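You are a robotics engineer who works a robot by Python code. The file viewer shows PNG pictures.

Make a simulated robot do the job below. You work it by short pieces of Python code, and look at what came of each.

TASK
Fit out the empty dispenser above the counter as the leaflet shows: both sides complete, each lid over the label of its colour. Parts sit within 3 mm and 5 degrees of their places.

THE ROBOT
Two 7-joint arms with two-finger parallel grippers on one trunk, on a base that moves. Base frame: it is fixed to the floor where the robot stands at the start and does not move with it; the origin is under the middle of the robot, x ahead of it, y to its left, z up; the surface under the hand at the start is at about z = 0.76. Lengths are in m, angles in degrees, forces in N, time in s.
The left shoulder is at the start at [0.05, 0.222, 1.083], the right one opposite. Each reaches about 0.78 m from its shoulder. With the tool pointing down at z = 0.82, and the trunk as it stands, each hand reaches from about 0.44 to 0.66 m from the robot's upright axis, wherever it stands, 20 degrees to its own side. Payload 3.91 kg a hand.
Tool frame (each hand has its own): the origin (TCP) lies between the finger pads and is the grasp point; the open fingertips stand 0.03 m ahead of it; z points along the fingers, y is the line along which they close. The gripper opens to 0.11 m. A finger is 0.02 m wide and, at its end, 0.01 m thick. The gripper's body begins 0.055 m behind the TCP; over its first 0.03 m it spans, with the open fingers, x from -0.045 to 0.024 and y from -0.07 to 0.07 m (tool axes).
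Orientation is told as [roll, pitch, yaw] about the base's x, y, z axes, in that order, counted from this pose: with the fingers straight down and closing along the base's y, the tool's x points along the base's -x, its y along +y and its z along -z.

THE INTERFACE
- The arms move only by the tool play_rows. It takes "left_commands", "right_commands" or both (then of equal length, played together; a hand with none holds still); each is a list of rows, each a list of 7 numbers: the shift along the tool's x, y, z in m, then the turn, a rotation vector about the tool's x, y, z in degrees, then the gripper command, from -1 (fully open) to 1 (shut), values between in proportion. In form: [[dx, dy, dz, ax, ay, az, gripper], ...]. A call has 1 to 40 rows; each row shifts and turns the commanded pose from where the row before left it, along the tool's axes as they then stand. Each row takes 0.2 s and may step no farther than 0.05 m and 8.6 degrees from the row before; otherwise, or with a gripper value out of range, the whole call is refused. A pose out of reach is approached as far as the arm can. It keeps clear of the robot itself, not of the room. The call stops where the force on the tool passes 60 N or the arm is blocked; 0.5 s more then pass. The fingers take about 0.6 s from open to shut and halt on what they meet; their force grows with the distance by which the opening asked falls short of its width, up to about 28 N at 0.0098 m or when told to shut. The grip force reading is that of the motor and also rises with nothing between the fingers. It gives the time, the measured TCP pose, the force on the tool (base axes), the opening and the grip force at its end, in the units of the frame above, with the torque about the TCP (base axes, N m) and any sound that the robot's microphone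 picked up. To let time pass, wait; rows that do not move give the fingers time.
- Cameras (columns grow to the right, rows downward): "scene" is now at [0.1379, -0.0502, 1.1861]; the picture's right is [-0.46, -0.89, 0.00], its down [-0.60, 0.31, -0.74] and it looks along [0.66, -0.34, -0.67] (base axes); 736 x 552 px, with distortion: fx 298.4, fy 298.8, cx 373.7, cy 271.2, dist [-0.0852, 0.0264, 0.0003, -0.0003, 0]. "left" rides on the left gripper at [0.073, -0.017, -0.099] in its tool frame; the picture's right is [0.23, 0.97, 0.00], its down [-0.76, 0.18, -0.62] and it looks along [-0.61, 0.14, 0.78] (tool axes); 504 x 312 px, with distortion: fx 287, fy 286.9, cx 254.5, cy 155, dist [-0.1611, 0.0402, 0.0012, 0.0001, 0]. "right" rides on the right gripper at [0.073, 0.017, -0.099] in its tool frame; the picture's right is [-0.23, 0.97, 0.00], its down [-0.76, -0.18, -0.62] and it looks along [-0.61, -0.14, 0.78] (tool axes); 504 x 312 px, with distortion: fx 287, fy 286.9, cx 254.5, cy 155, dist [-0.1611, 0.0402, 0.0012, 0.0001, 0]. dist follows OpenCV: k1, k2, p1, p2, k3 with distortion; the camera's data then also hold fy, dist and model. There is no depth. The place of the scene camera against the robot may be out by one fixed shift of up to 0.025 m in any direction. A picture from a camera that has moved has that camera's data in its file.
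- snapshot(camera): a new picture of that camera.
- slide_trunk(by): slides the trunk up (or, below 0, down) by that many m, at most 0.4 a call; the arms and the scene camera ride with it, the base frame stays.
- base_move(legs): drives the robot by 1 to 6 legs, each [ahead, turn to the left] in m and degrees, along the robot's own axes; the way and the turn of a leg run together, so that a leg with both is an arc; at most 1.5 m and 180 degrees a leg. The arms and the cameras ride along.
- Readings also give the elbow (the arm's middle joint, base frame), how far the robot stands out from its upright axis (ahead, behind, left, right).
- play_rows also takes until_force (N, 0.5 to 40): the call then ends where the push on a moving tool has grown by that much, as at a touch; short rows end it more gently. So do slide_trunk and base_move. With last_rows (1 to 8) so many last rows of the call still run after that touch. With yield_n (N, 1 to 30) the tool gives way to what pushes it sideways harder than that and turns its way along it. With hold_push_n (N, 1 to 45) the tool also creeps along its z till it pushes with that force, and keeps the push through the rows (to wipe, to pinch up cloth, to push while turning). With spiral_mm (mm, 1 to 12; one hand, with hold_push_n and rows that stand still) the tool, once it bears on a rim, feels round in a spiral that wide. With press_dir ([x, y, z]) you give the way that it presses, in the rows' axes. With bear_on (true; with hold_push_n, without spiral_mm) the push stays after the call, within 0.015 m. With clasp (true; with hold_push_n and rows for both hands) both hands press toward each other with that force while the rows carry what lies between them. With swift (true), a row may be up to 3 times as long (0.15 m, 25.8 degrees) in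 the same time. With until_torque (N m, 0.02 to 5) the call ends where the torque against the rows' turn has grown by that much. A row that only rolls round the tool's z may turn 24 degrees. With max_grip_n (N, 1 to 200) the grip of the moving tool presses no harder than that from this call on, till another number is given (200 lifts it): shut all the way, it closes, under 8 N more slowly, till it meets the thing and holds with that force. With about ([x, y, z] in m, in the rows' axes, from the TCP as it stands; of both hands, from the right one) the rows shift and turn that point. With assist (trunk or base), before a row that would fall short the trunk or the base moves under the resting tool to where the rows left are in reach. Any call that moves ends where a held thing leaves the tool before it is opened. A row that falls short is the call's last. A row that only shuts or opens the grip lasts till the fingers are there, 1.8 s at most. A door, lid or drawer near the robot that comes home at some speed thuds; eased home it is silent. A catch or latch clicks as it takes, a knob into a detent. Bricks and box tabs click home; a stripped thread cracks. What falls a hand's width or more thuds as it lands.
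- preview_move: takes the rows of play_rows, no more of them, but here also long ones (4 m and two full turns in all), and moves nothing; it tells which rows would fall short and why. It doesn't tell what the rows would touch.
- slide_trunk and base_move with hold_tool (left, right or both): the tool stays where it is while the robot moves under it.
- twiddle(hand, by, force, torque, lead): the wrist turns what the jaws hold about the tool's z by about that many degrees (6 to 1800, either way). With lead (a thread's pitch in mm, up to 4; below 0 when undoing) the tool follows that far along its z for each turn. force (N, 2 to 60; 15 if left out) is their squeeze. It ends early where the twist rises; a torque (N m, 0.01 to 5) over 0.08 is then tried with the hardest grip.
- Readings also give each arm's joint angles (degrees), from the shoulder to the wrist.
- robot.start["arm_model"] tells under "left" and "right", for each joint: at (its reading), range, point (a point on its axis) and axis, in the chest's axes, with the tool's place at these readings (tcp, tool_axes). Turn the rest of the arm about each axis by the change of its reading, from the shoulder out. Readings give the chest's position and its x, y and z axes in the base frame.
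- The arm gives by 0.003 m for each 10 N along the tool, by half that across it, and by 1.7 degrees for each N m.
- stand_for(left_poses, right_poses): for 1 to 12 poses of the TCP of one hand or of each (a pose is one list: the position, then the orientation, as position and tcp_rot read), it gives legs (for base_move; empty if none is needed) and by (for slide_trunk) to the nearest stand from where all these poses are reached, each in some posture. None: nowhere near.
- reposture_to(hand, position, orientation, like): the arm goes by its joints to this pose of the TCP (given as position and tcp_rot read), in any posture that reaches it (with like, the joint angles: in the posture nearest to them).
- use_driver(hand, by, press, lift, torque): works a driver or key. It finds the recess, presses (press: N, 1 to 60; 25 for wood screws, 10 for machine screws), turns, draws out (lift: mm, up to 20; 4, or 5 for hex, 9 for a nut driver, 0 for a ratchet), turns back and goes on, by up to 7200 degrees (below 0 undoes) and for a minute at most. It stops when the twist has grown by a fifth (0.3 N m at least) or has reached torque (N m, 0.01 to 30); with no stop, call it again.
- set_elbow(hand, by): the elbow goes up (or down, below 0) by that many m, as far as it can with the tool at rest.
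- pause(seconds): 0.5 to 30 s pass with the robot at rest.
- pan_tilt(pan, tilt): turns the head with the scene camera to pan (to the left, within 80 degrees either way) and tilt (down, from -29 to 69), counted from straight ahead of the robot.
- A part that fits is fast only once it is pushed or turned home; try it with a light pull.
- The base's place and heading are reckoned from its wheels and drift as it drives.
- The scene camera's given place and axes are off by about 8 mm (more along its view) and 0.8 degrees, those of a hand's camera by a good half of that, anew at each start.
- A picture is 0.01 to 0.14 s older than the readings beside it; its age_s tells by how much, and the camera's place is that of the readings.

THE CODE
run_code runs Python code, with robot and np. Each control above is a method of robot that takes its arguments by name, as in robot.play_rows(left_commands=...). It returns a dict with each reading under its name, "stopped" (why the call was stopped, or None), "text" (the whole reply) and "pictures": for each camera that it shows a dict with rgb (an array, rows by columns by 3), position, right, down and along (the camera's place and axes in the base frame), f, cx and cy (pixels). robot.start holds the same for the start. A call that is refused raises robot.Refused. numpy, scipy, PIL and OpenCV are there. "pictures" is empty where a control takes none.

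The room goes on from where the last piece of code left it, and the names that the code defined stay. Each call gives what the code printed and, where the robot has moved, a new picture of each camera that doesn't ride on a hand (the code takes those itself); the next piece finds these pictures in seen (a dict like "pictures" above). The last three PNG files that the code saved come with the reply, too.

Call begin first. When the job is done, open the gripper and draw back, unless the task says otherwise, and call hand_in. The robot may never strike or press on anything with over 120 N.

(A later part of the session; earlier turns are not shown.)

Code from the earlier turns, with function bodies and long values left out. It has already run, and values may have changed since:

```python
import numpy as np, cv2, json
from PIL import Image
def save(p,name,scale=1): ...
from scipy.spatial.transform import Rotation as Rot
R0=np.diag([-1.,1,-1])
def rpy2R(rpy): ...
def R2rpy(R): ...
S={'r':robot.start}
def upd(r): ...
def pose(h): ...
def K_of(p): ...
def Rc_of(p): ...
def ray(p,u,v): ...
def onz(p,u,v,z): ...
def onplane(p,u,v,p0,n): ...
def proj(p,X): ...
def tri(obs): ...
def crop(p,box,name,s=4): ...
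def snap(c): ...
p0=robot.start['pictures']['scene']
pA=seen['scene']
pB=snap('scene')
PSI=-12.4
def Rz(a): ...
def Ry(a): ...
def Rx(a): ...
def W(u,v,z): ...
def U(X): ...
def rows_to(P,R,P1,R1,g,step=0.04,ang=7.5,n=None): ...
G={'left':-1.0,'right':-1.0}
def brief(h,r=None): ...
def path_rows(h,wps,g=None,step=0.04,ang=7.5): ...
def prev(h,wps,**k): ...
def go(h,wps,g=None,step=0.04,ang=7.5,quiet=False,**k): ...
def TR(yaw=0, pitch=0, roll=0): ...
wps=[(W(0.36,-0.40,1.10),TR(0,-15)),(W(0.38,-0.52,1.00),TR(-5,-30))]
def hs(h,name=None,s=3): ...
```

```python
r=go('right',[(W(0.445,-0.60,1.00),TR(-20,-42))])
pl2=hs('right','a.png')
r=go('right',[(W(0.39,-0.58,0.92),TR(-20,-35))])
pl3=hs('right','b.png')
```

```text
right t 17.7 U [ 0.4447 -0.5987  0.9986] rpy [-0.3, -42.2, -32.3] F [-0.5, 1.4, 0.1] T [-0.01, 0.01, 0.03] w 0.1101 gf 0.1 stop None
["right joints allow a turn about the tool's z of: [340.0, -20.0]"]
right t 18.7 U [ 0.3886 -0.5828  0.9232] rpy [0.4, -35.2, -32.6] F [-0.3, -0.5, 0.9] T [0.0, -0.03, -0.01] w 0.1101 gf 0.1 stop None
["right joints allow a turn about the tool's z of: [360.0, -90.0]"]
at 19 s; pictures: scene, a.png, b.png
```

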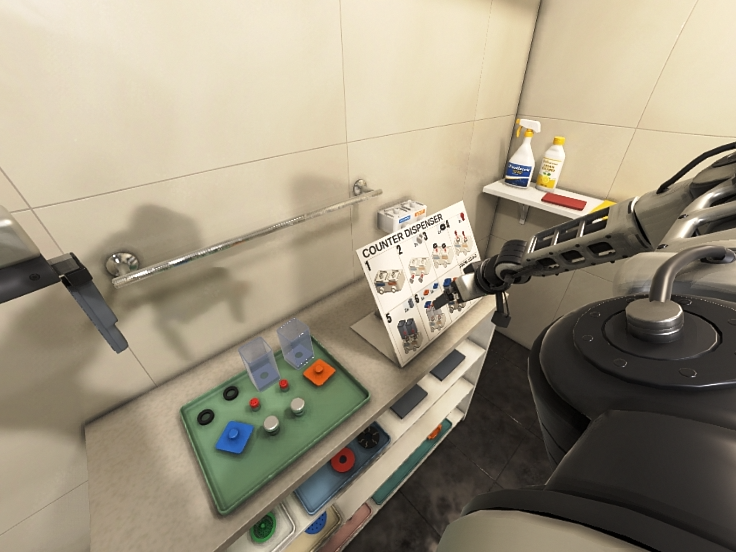

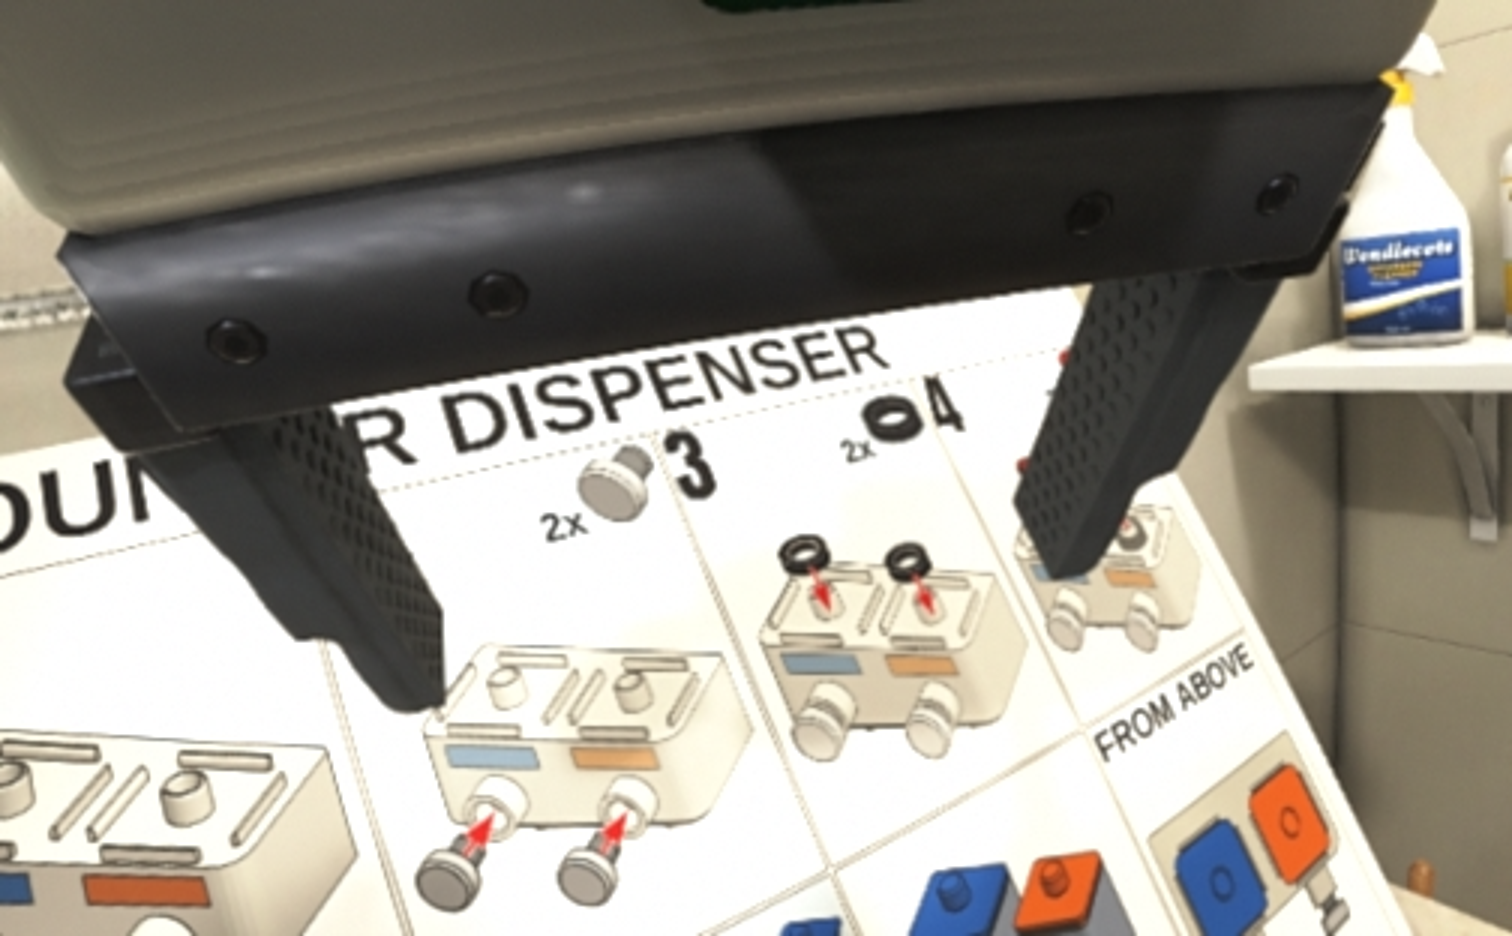

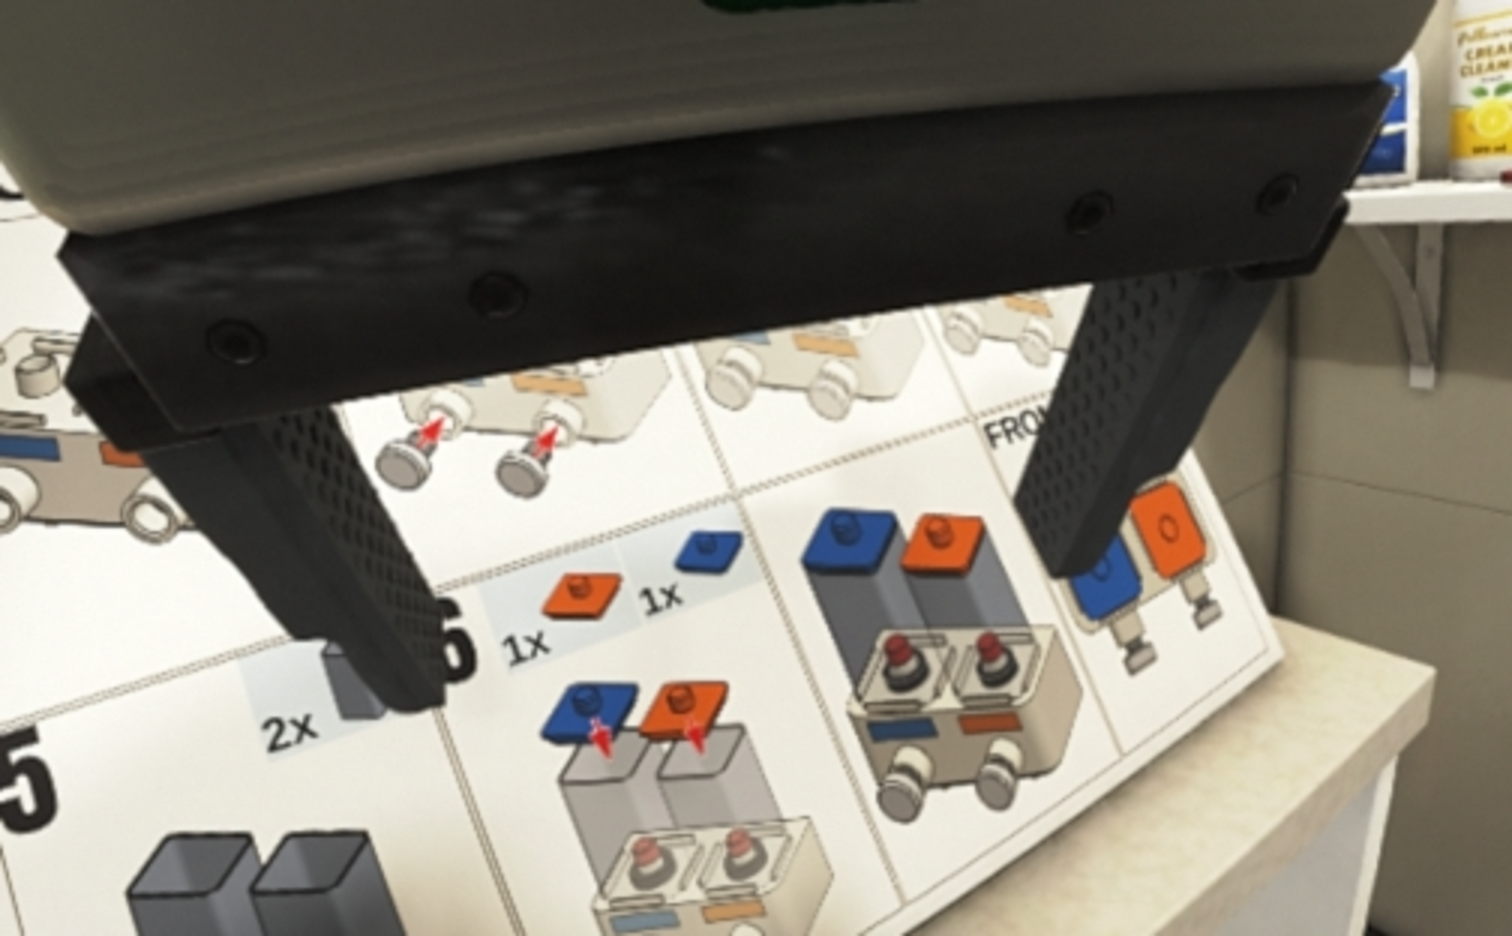

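```python
r=go('right',[(W(0.40,-0.60,0.99),TR(-25,-40)),(W(0.45,-0.67,1.00),TR(-35,-45))])
pl4=hs('right','a.png')
wps=[(W(0.44,-0.62,1.06),TR(-25,-35)),(W(0.48,-0.60,1.12),TR(-25,-25)),(W(0.54,-0.62,1.12),TR(-30,-25))]
prev('right',wps)
```

```text
right t 20.2 U [ 0.4531 -0.6677  0.9978] rpy [-0.5, -44.6, -47.0] F [-0.2, -0.4, 0.0] T [0.01, 0.0, 0.0] w 0.1101 gf 0.1 stop None
["right joints allow a turn about the tool's z of: [350.0, -40.0]"]
every row is in reach
at 20 s; pictures: scene, a.png
```

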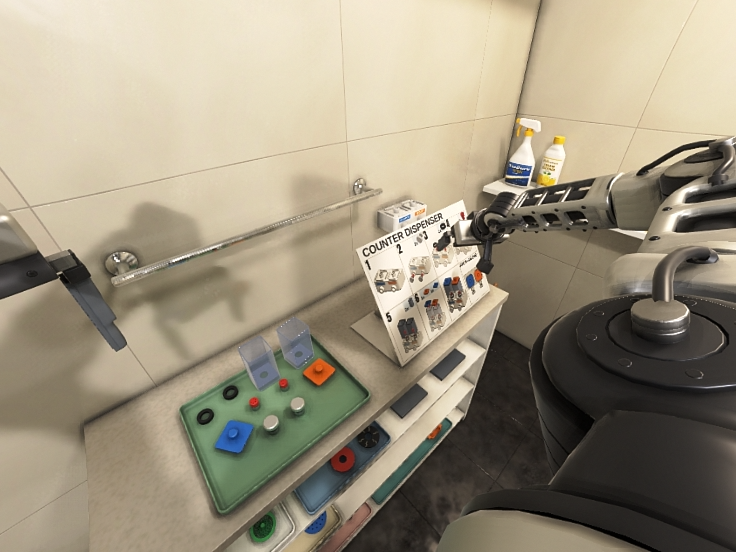

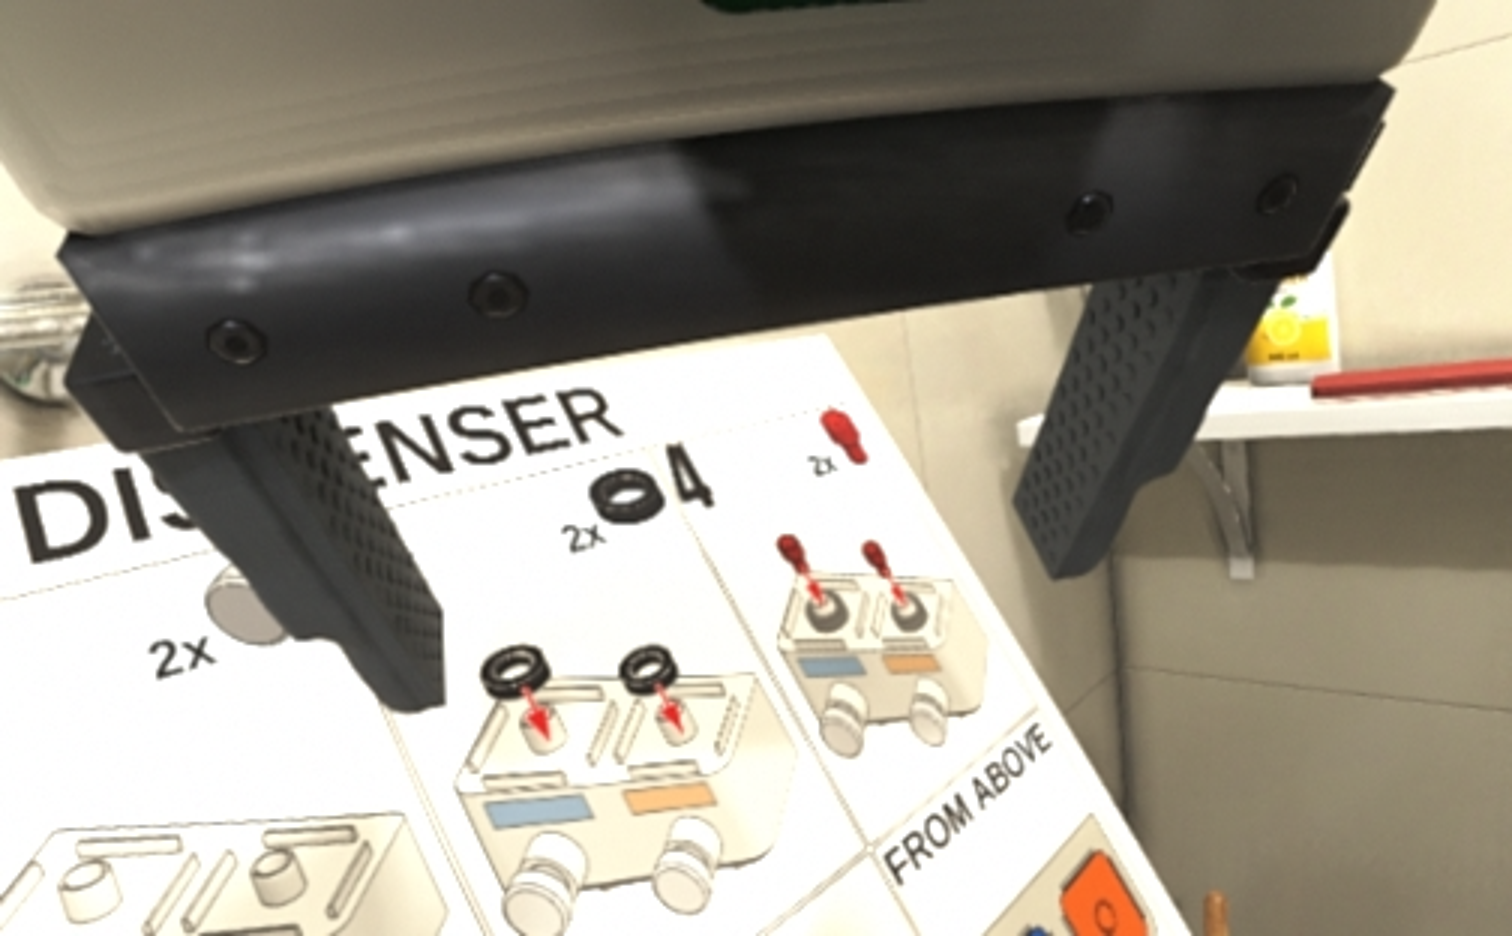

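```python
r=go('right',wps)
pd1=hs('right','a.png')
print(r['text'])
```

```text
right t 21.8 U [ 0.5408 -0.6216  1.1217] rpy [0.6, -24.8, -42.6] F [0.6, -0.6, 0.0] T [0.03, 0.0, -0.02] w 0.1101 gf 0.1 stop None
["right joints allow a turn about the tool's z of: [340.0, 0.0]"]
t: 21.8
left_position: [0.4002, -0.0498, 1.1875]
left_tcp_rot: [0.0, 0.0, -0.1]
left_wrist_force: [-0.5, 0.2, 0.6]
left_torque: [0.0, -0.02, 0.0]
left_grip_width: 0.1101
left_finger_force: 0.2
left_joint angles: [108.6, 4.6, -85.5, 82.6, -72.3, 98.0, -100.0]
left_elbow: [0.3328, 0.2247, 1.3317]
right_position: [0.3947, -0.7232, 1.1217]
right_tcp_rot: [0.6, -24.8, -42.6]
right_wrist_force: [0.6, -0.6, 0.0]
right_torque: [0.03, 0.0, -0.02]
right_grip_width: 0.1101
right_finger_force: 0.1
right_joint angles: [70.4, 83.8, -52.5, 56.8, -107.0, 79.5, -166.9]
right_elbow: [0.0993, -0.5143, 1.2283]
right joints allow a turn about the tool's z of: [340.0, 0.0]
trunk travel left (down, up): [-0.475, 0.007]
robot x, y, heading: [-0.001, -0.0034, -0.0]
stands out: [0.454, 0.293, 0.293, 0.785]
chest position: [0.0001, 0.0007, 1.2343]
chest axes: [[1.0, -0.0001, 0.0002], [0.0001, 1.0, 0.0], [-0.0002, 0.0, 1.0]]
head pan, tilt: [-55.0, 35.0]
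at 22 s; pictures: scene, a.png
```

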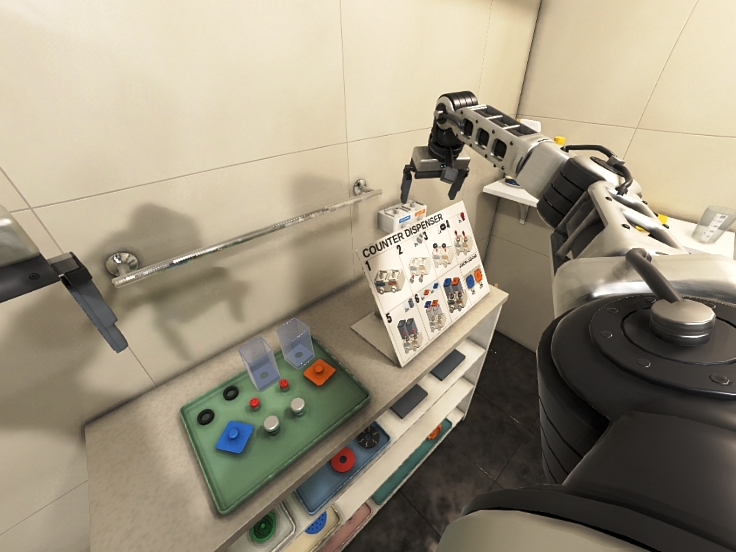

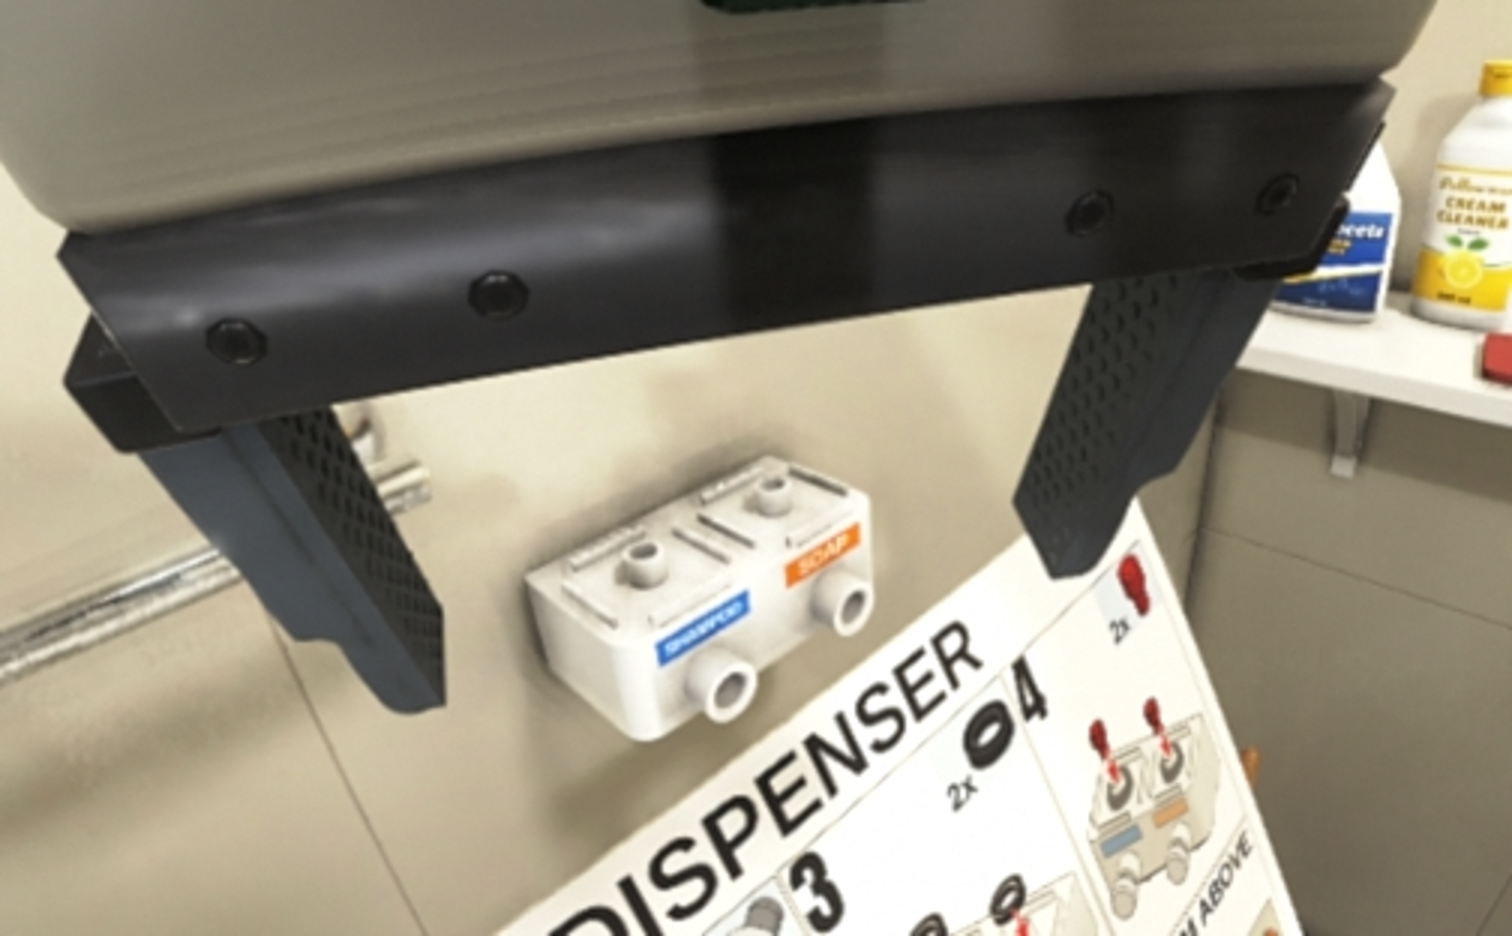

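```python
wps=[(W(0.50,-0.70,1.13),TR(-15,-35))]
prev('right',wps)
r=go('right',wps)
pd2=hs('right','a.png')
wps=[(W(0.58,-0.62,1.10),TR(-35,-30))]
prev('right',wps)
r=go('right',wps)
pd3=hs('right','b.png')
```

```text
right hand would fall short: row 1, 2, 3 (row 1: joint 7 at its end (1 is at the shoulder); short by 0.01 m and 2.0 degrees; another posture of the arm reaches the last pose; with assist the robot looks for a place from which the rows are in reach)
right t 22.4 U [ 0.5317 -0.6381  1.1233] rpy [0.3, -27.5, -39.3] F [0.8, 0.2, -0.2] T [0.01, 0.02, 0.02] w 0.1101 gf 0.1 stop None
['right hand out of reach, approached as far as the arm can: row 1 (row 1: joint 7 at its end (1 is at the shoulder); short by 0.01 m and 2.0 degrees)', "right joints allow a turn about the tool's z of: [340.0, 0.0]"]
every row is in reach
right t 23.3 U [ 0.5789 -0.6198  1.1009] rpy [-0.2, -29.9, -47.4] F [-0.2, 0.5, -0.2] T [-0.02, 0.01, 0.02] w 0.1101 gf 0.1 stop None
["right joints allow a turn about the tool's z of: [330.0, -10.0]"]
at 23 s; pictures: scene, a.png, b.png
```

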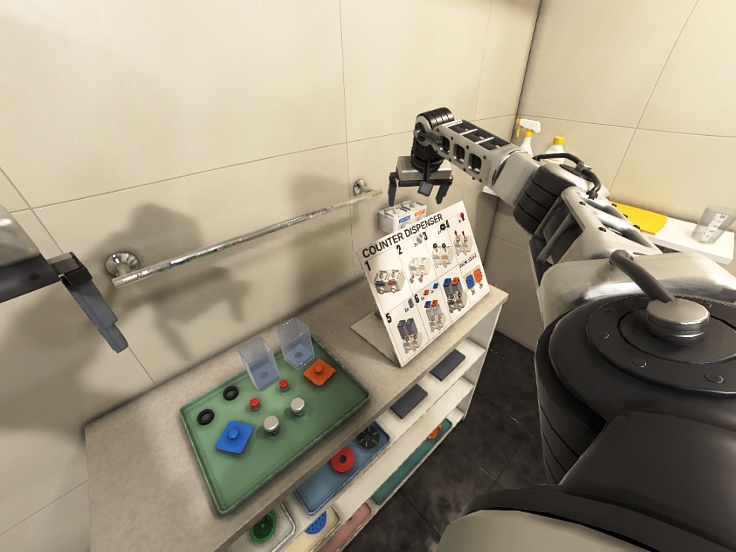

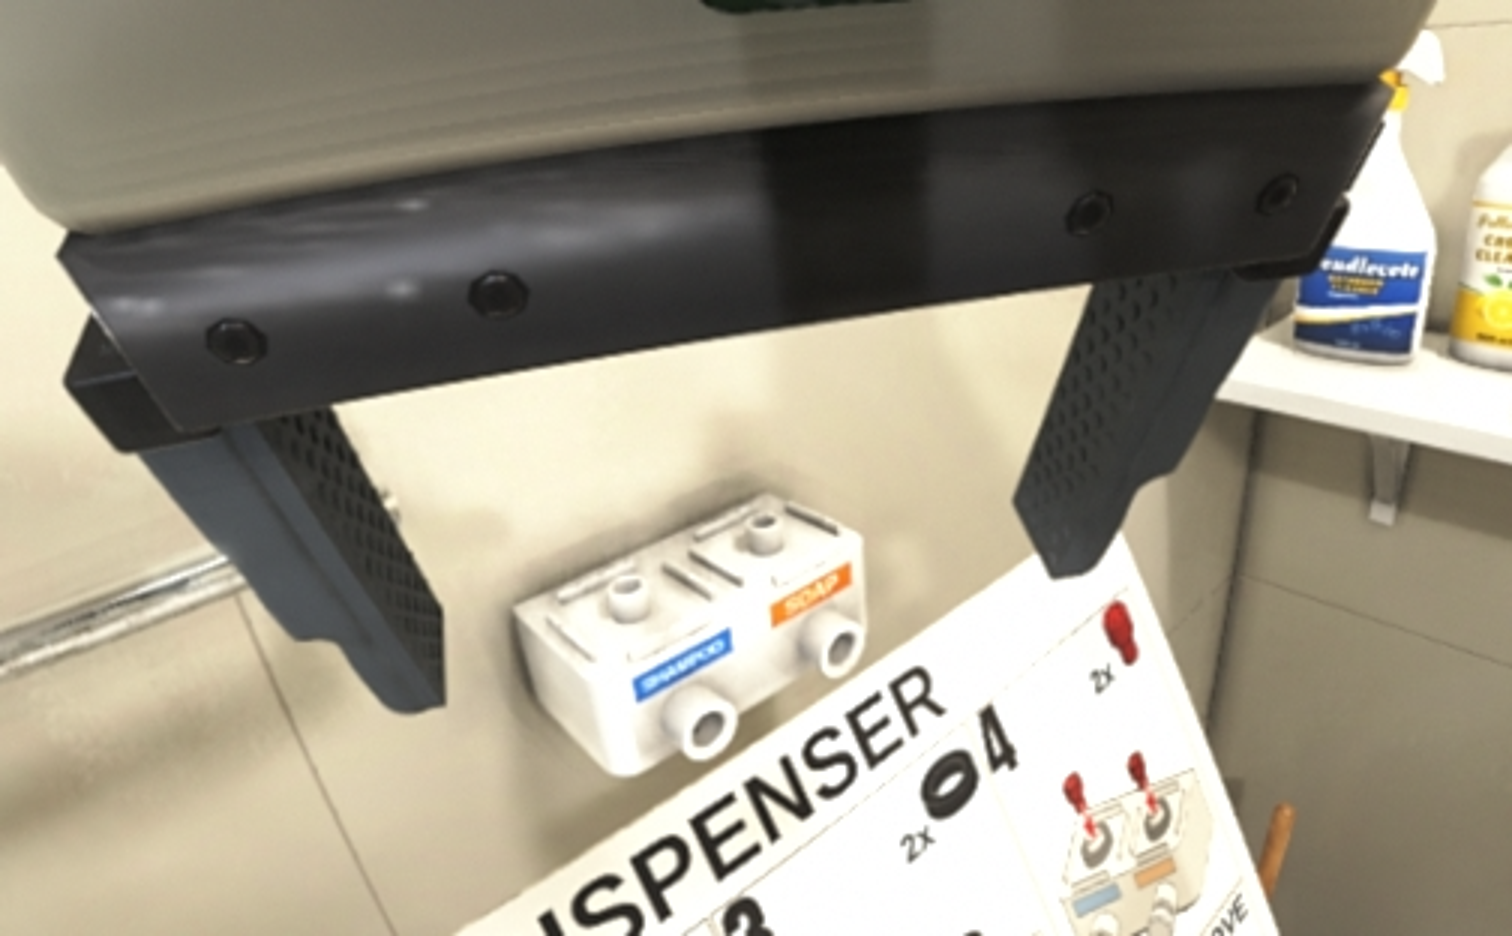

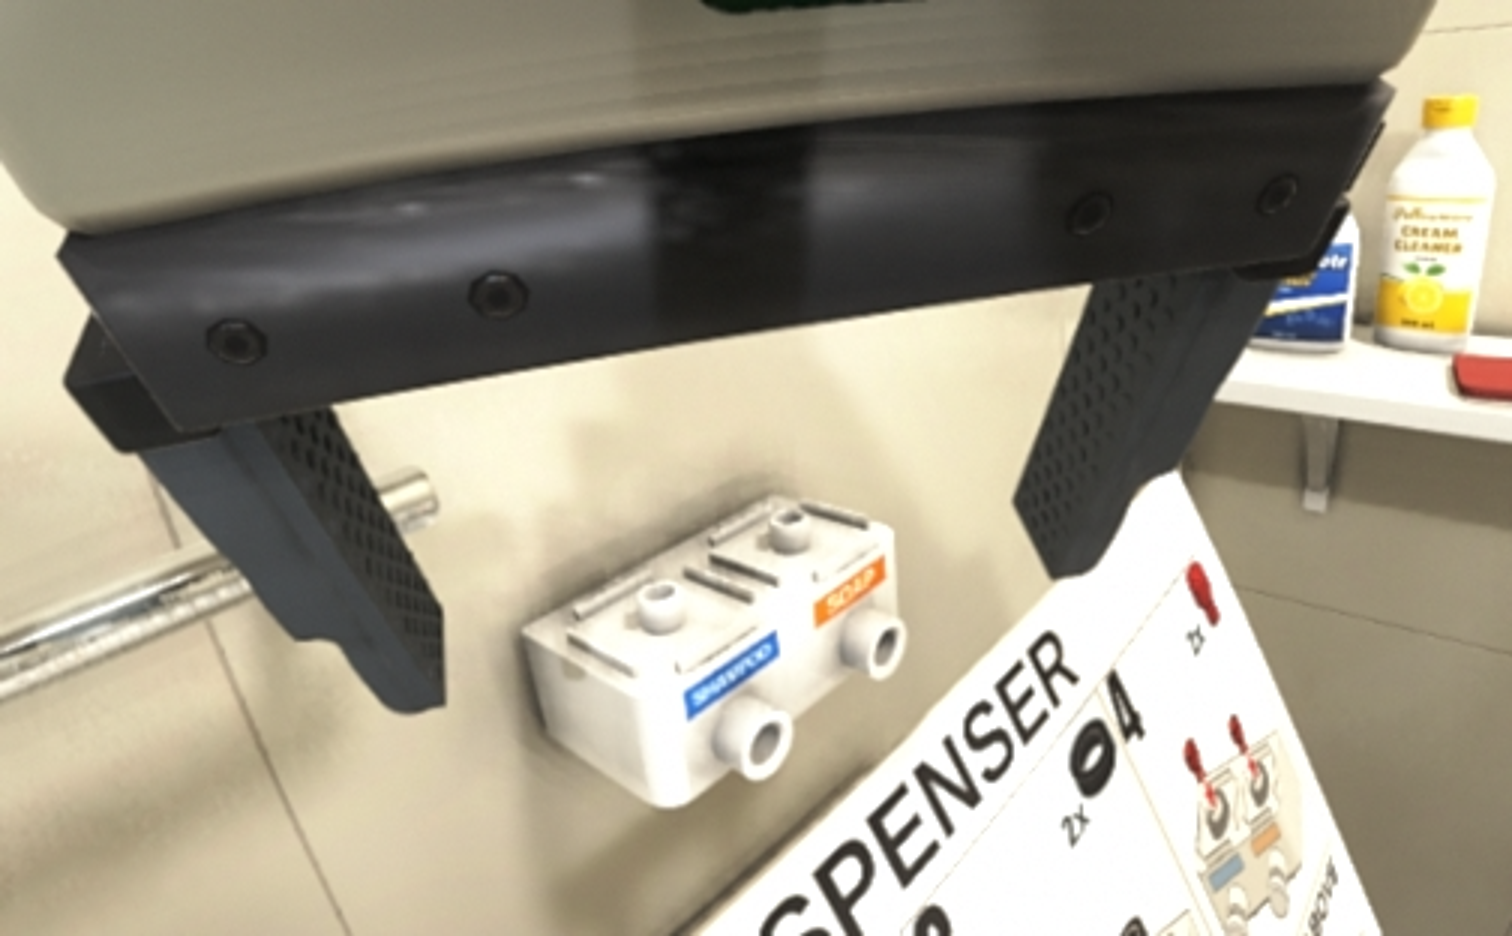

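```python
def F(p,X,Y,s=3): return (p,503-((X+0.5)/s-0.5),311-((Y+0.5)/s-0.5))
for n,o in dict(spL=[F(pd1,644,550),F(pd2,627,585),F(pd3,659,592)],spR=[F(pd1,773,483),F(pd2,765,522),F(pd3,789,517)],slL=[F(pd1,730,690),F(pd2,709,727),F(pd3,765,745)],slR=[F(pd1,852,607),F(pd2,840,650),F(pd3,885,648)],backL=[F(pd1,526,575),F(pd2,513,608),F(pd3,522,628)],lfTR=[F(pl4,826,335),F(pd3,1176,470),(pB,463.5,200)],rail=[F(pd1,425,482),F(pd3,428,495),(seen['scene'],381,192)]).items():
    X,e=tri(o); print(n,U(X),np.round(e,4))
```

```text
spL [ 0.7232 -0.708   0.9922] [0.0008 0.0011 0.001 ]
spR [ 0.7258 -0.7848  0.9898] [0.0007 0.0007 0.0006]
slL [ 0.6771 -0.7088  0.9424] [0.0006 0.0014 0.0012]
slR [ 0.675  -0.7805  0.9442] [0.0009 0.0008 0.0008]
backL [ 0.7645 -0.6709  0.9804] [0.0008 0.0007 0.0007]
lfTR [ 0.5773 -0.8444  1.0176] [0.004  0.0069 0.01  ]
rail [ 0.6936 -0.6206  1.0691] [0.0032 0.003  0.0061]
at 23 s; pictures: none, as the robot has not moved
```

```python
r=go('right',[(W(0.46,-0.52,1.12),TR(-25,-20)),(W(0.38,-0.30,1.05),TR(-10,-15)),(W(0.42,-0.17,0.92),TR(-10,-15))])
pt1=hs('right','a.png')
r=upd(robot.pan_tilt(pan=0,tilt=69))
pS=snap('scene'); save(pS,'b.png',2)
print(r['text'])
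```

```text
right t 26.9 U [ 0.4174 -0.17    0.9182] rpy [-0.1, -15.1, -22.2] F [-0.9, -0.3, -0.3] T [0.01, 0.0, 0.0] w 0.1101 gf 0.1 stop None
["right joints allow a turn about the tool's z of: [310.0, -80.0]"]
t: 28.5
left_position: [0.4002, -0.0499, 1.1874]
left_tcp_rot: [0.0, 0.0, -0.1]
left_wrist_force: [-0.3, -0.8, 0.2]
left_torque: [0.01, 0.01, 0.02]
left_grip_width: 0.1101
left_finger_force: 0.1
left_joint angles: [109.0, 4.5, -85.2, 82.1, -71.9, 98.5, -100.2]
left_elbow: [0.3297, 0.2256, 1.3276]
right_position: [0.3708, -0.2562, 0.9187]
right_tcp_rot: [0.1, -15.1, -22.1]
right_wrist_force: [-0.6, 0.8, 0.6]
right_torque: [0.02, 0.0, -0.01]
right_grip_width: 0.1101
right_finger_force: 0.0
right_joint angles: [55.7, 63.9, -79.2, 125.6, -129.1, 81.0, -93.7]
right_elbow: [0.1732, -0.4783, 1.1483]
trunk travel left (down, up): [-0.475, 0.007]
robot x, y, heading: [-0.001, -0.0034, -0.0]
stands out: [0.445, 0.293, 0.293, 0.544]
chest position: [0.0003, -0.0006, 1.2299]
chest axes: [[1.0, 0.0, 0.0], [0.0, 1.0, 0.0], [0.0, 0.0, 1.0]]
head pan, tilt: [0.0, 68.7]
at 28 s; pictures: scene, a.png, b.png
```

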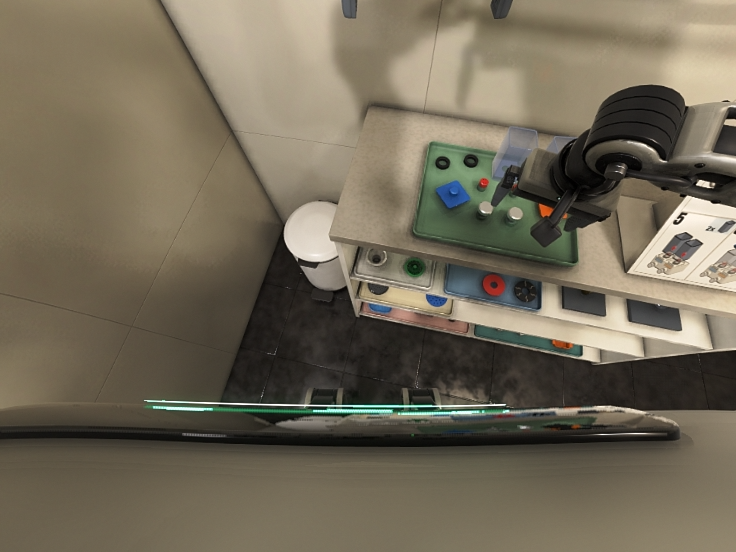

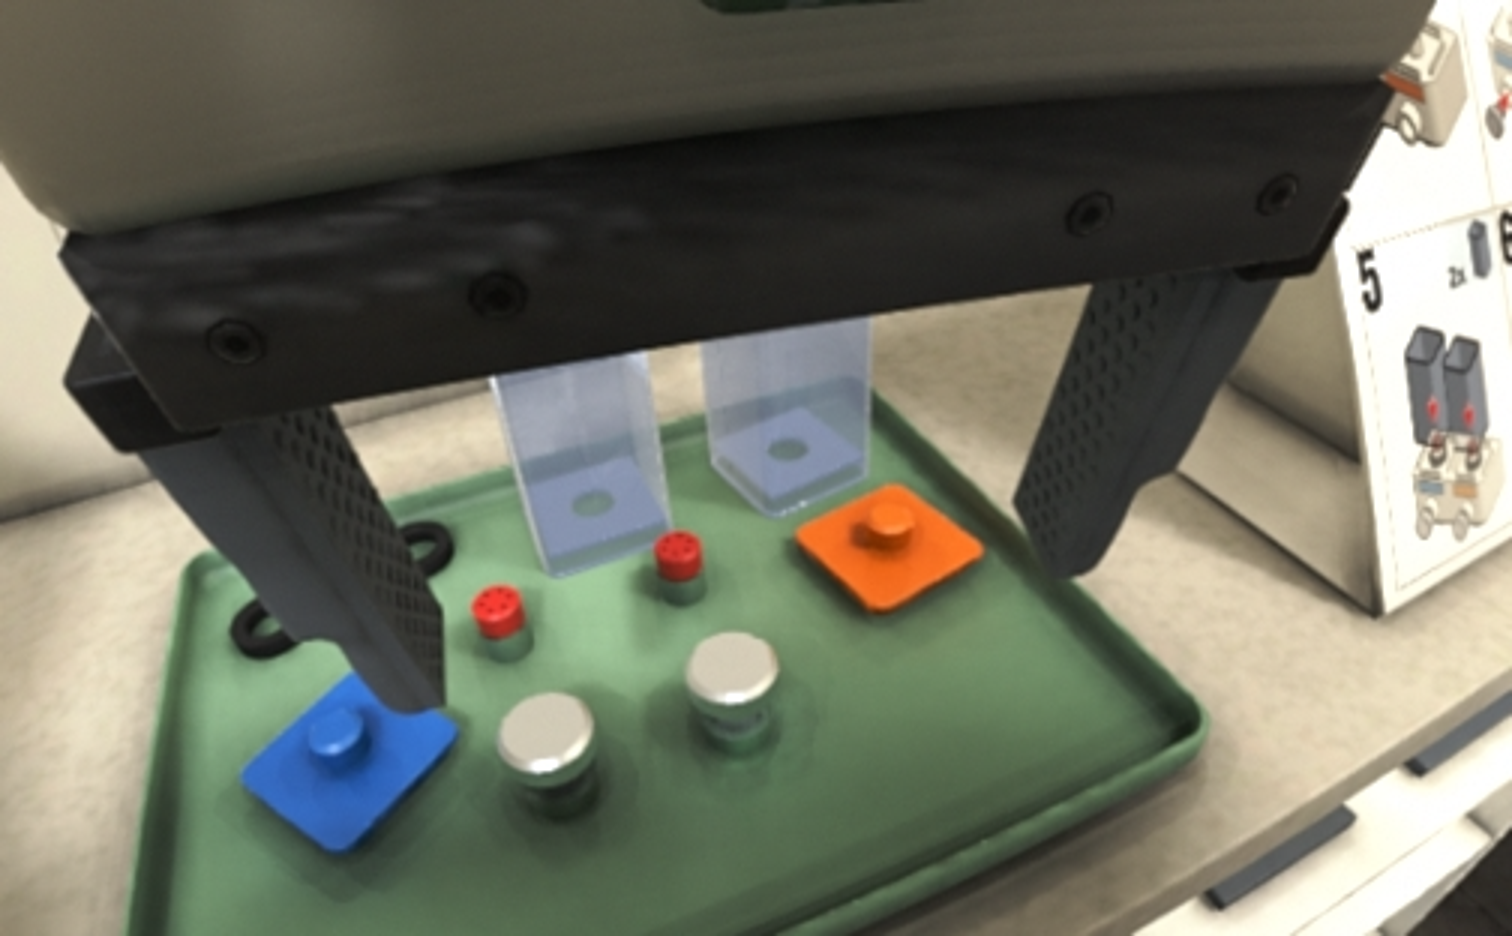

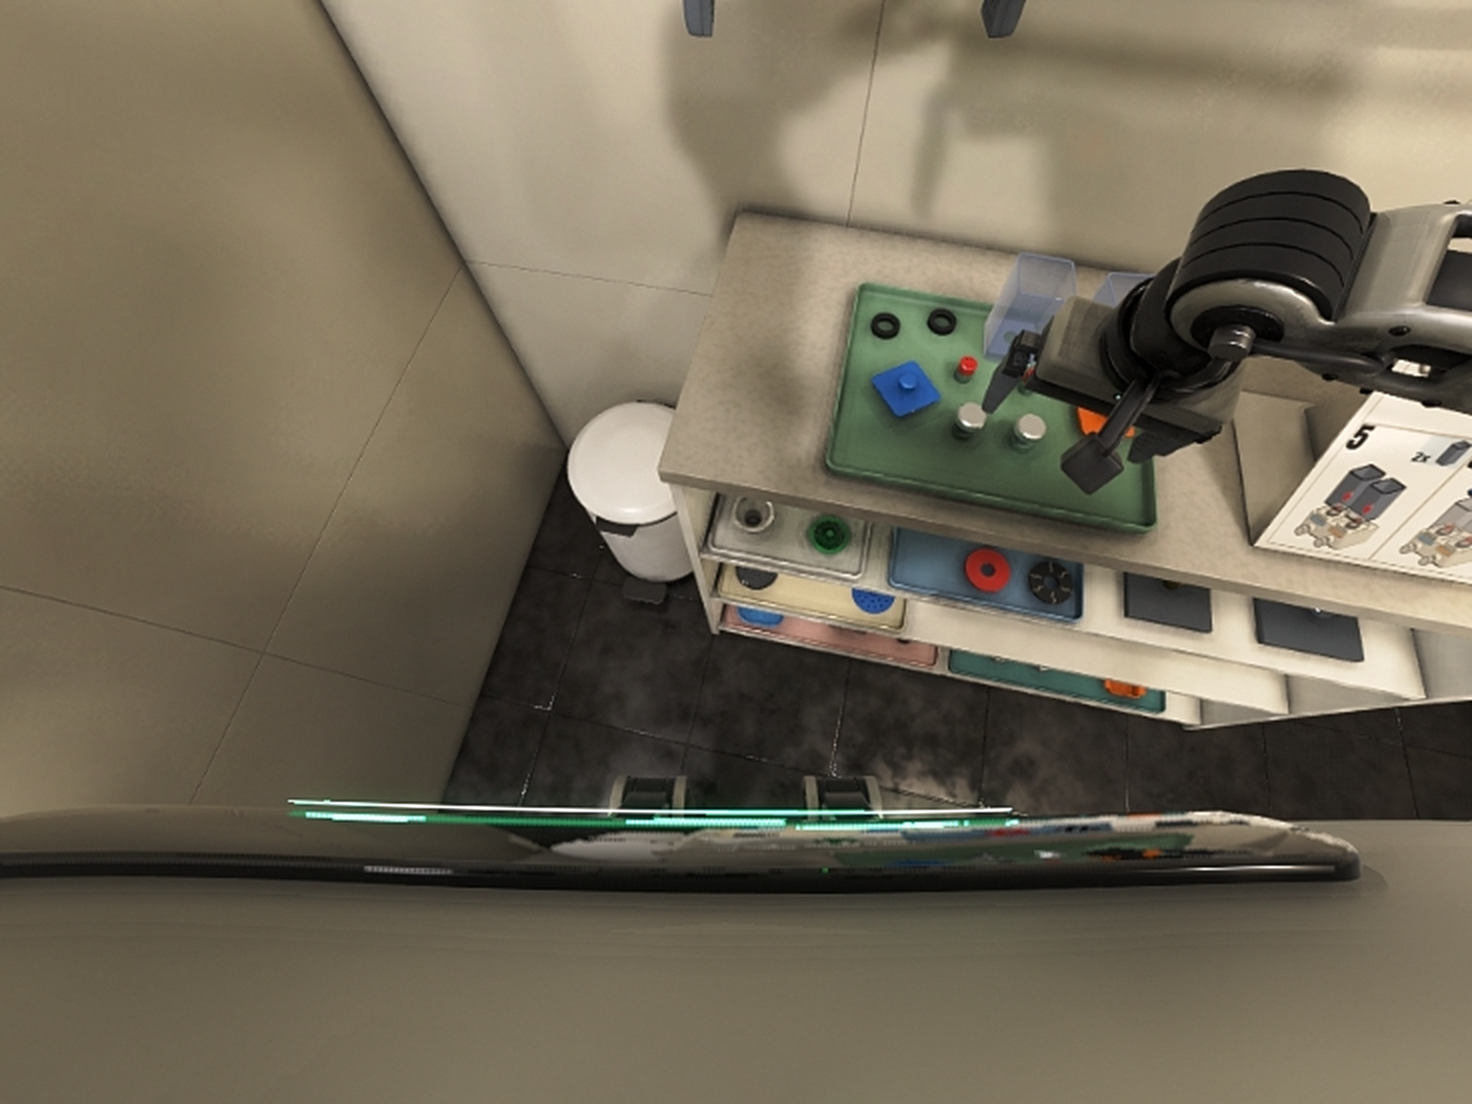

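```python
AM=robot.start['arm_model']
def fk_chest(h,q,allp=False):
    m=AM[h]; R=np.eye(3); t=np.zeros(3); pts=[]
    for i in range(7):
        a=np.array(m['axis'][i]); a=a/np.linalg.norm(a); p=np.array(m['point'][i])
        pts.append(R@p+t)
        Ri=Rot.from_rotvec(a*np.radians(q[i]-m['at'][i])).as_matrix()
        t=t+R@(p-Ri@p); R=R@Ri
    P=R@np.array(m['tcp'])+t; Rt=R@np.array(m['tool_axes']).T
    return (P,Rt,np.array(pts)) if allp else (P,Rt)
r=S['r']
for h in ['left','right']:
    P,Rt=fk_chest(h,r[h+'_joint angles']); C=np.array(r['chest axes']).T
    print(h,C@P+r['chest position'],r[h+'_position'],R2rpy(C@Rt),r[h+'_tcp_rot'])
wps=[(np.array([0.36,0.15,1.10]),rpy2R([0,15,0])),(np.array([0.27,0.25,1.0]),rpy2R([0,35,0]))]
prev('left',wps)
r=go('left',wps)
pb1=hs('left','a.png')
```

```text
left [ 0.4009 -0.051   1.1874] [0.4002, -0.0499, 1.1874] [-0.0243  0.0053  0.0298] [0.0, 0.0, -0.1]
right [ 0.3713 -0.2579  0.9192] [0.3708, -0.2562, 0.9187] [  0.0236 -15.1369 -22.182 ] [0.1, -15.1, -22.1]
every row is in reach
left t 31.3 U [0.2104 0.3001 0.9997] rpy [-0.2, 34.9, 0.1] F [0.4, -0.6, -0.6] T [-0.03, 0.01, -0.03] w 0.1101 gf 0.0 stop None
["left joints allow a turn about the tool's z of: [50.0, -300.0]"]
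at 31 s; pictures: scene, a.png
```

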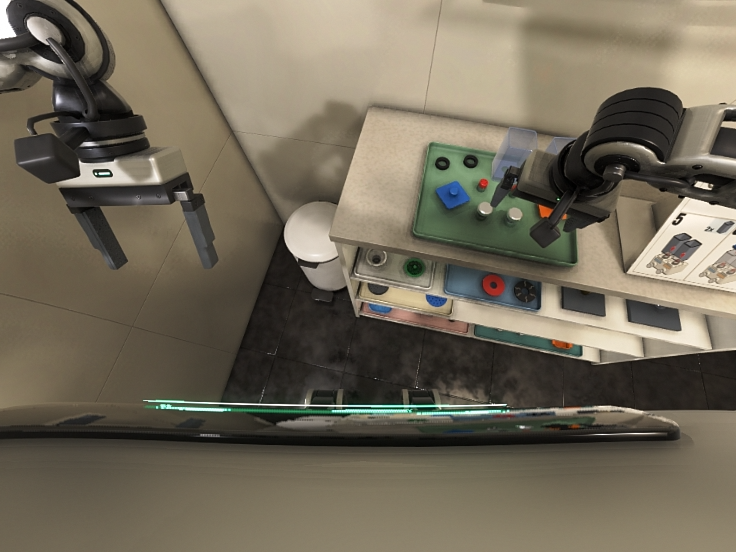

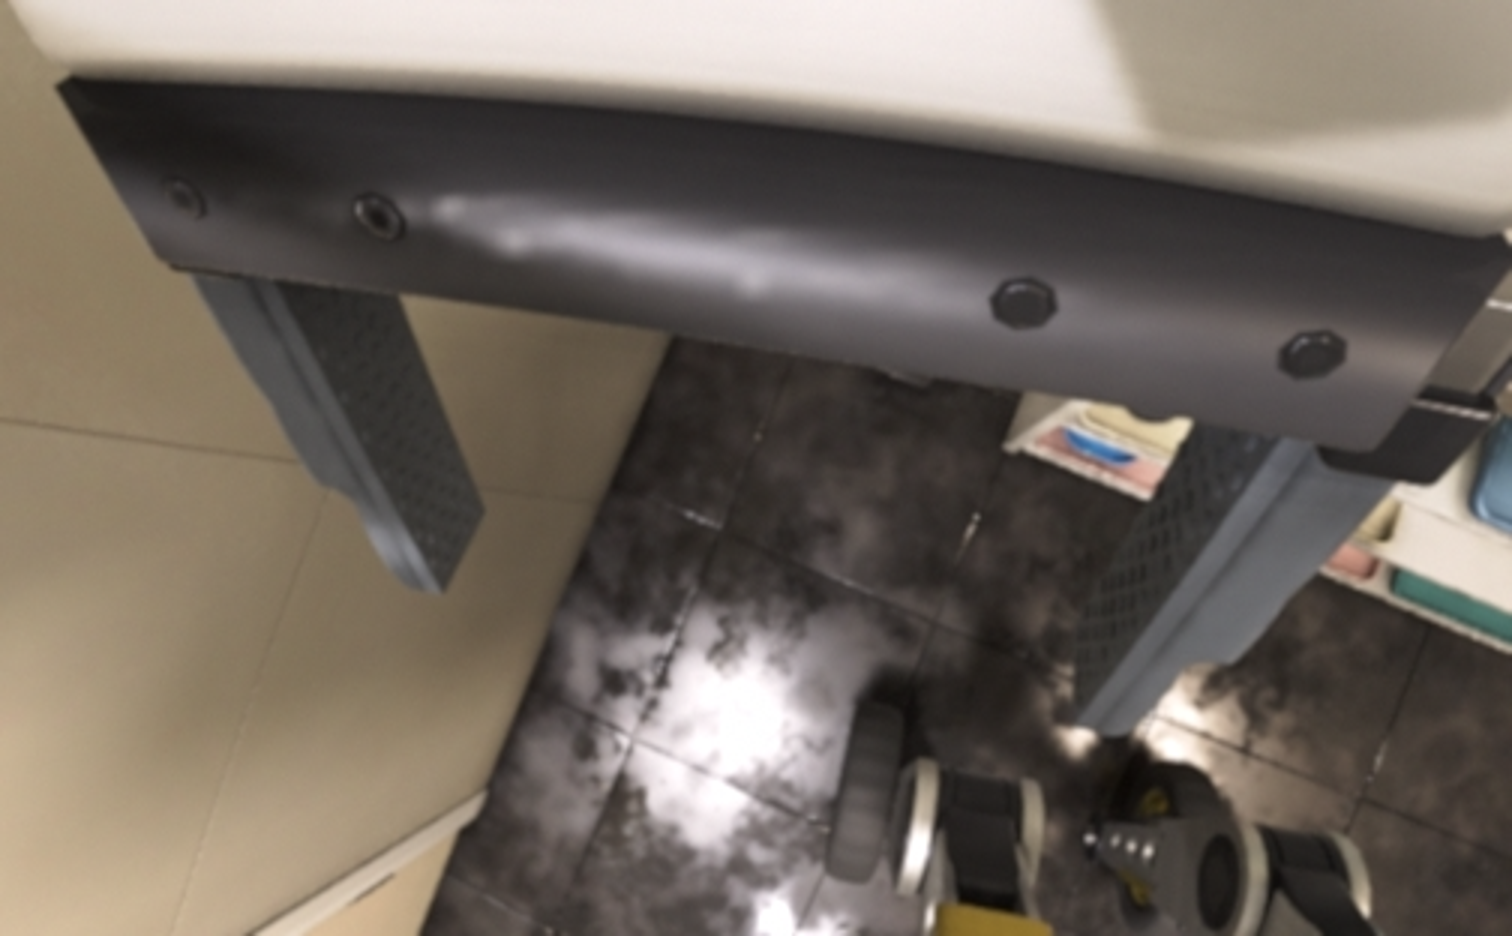

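```python
wps=[(np.array([0.27,0.27,0.95]),rpy2R([0,60,15]))]
prev('left',wps)
r=go('left',wps)
pb2=hs('left','a.png')
for n,(X,Y) in dict(wheelfront=(880,705),wheelback=(850,880),shelfcorner=(1010,450),wall=(670,340),wall2=(485,795)).items():
    print(n,onz(*F(pb1,X,Y),0.08 if 'wheel' in n else 0),U(onz(*F(pb1,X,Y),0)))
```

```text
every row is in reach
left t 32.6 U [0.2052 0.3223 0.9499] rpy [0.2, 60.2, 15.3] F [1.6, -0.4, 0.1] T [0.01, 0.01, 0.0] w 0.1101 gf 0.0 stop None
["left joints allow a turn about the tool's z of: [40.0, -320.0]"]
wheelfront [0.0705 0.1667 0.08  ] [0.0195 0.1698 0.    ]
wheelback [-0.1483  0.1591  0.08  ] [-0.2088  0.1113  0.    ]
shelfcorner [0.4096 0.0585 0.    ] [0.3875 0.1451 0.    ]
wall [0.4762 0.5272 0.    ] [0.3519 0.6171 0.    ]
wall2 [-0.1893  0.6631  0.    ] [-0.3273  0.6069  0.    ]
at 33 s; pictures: scene, a.png
```

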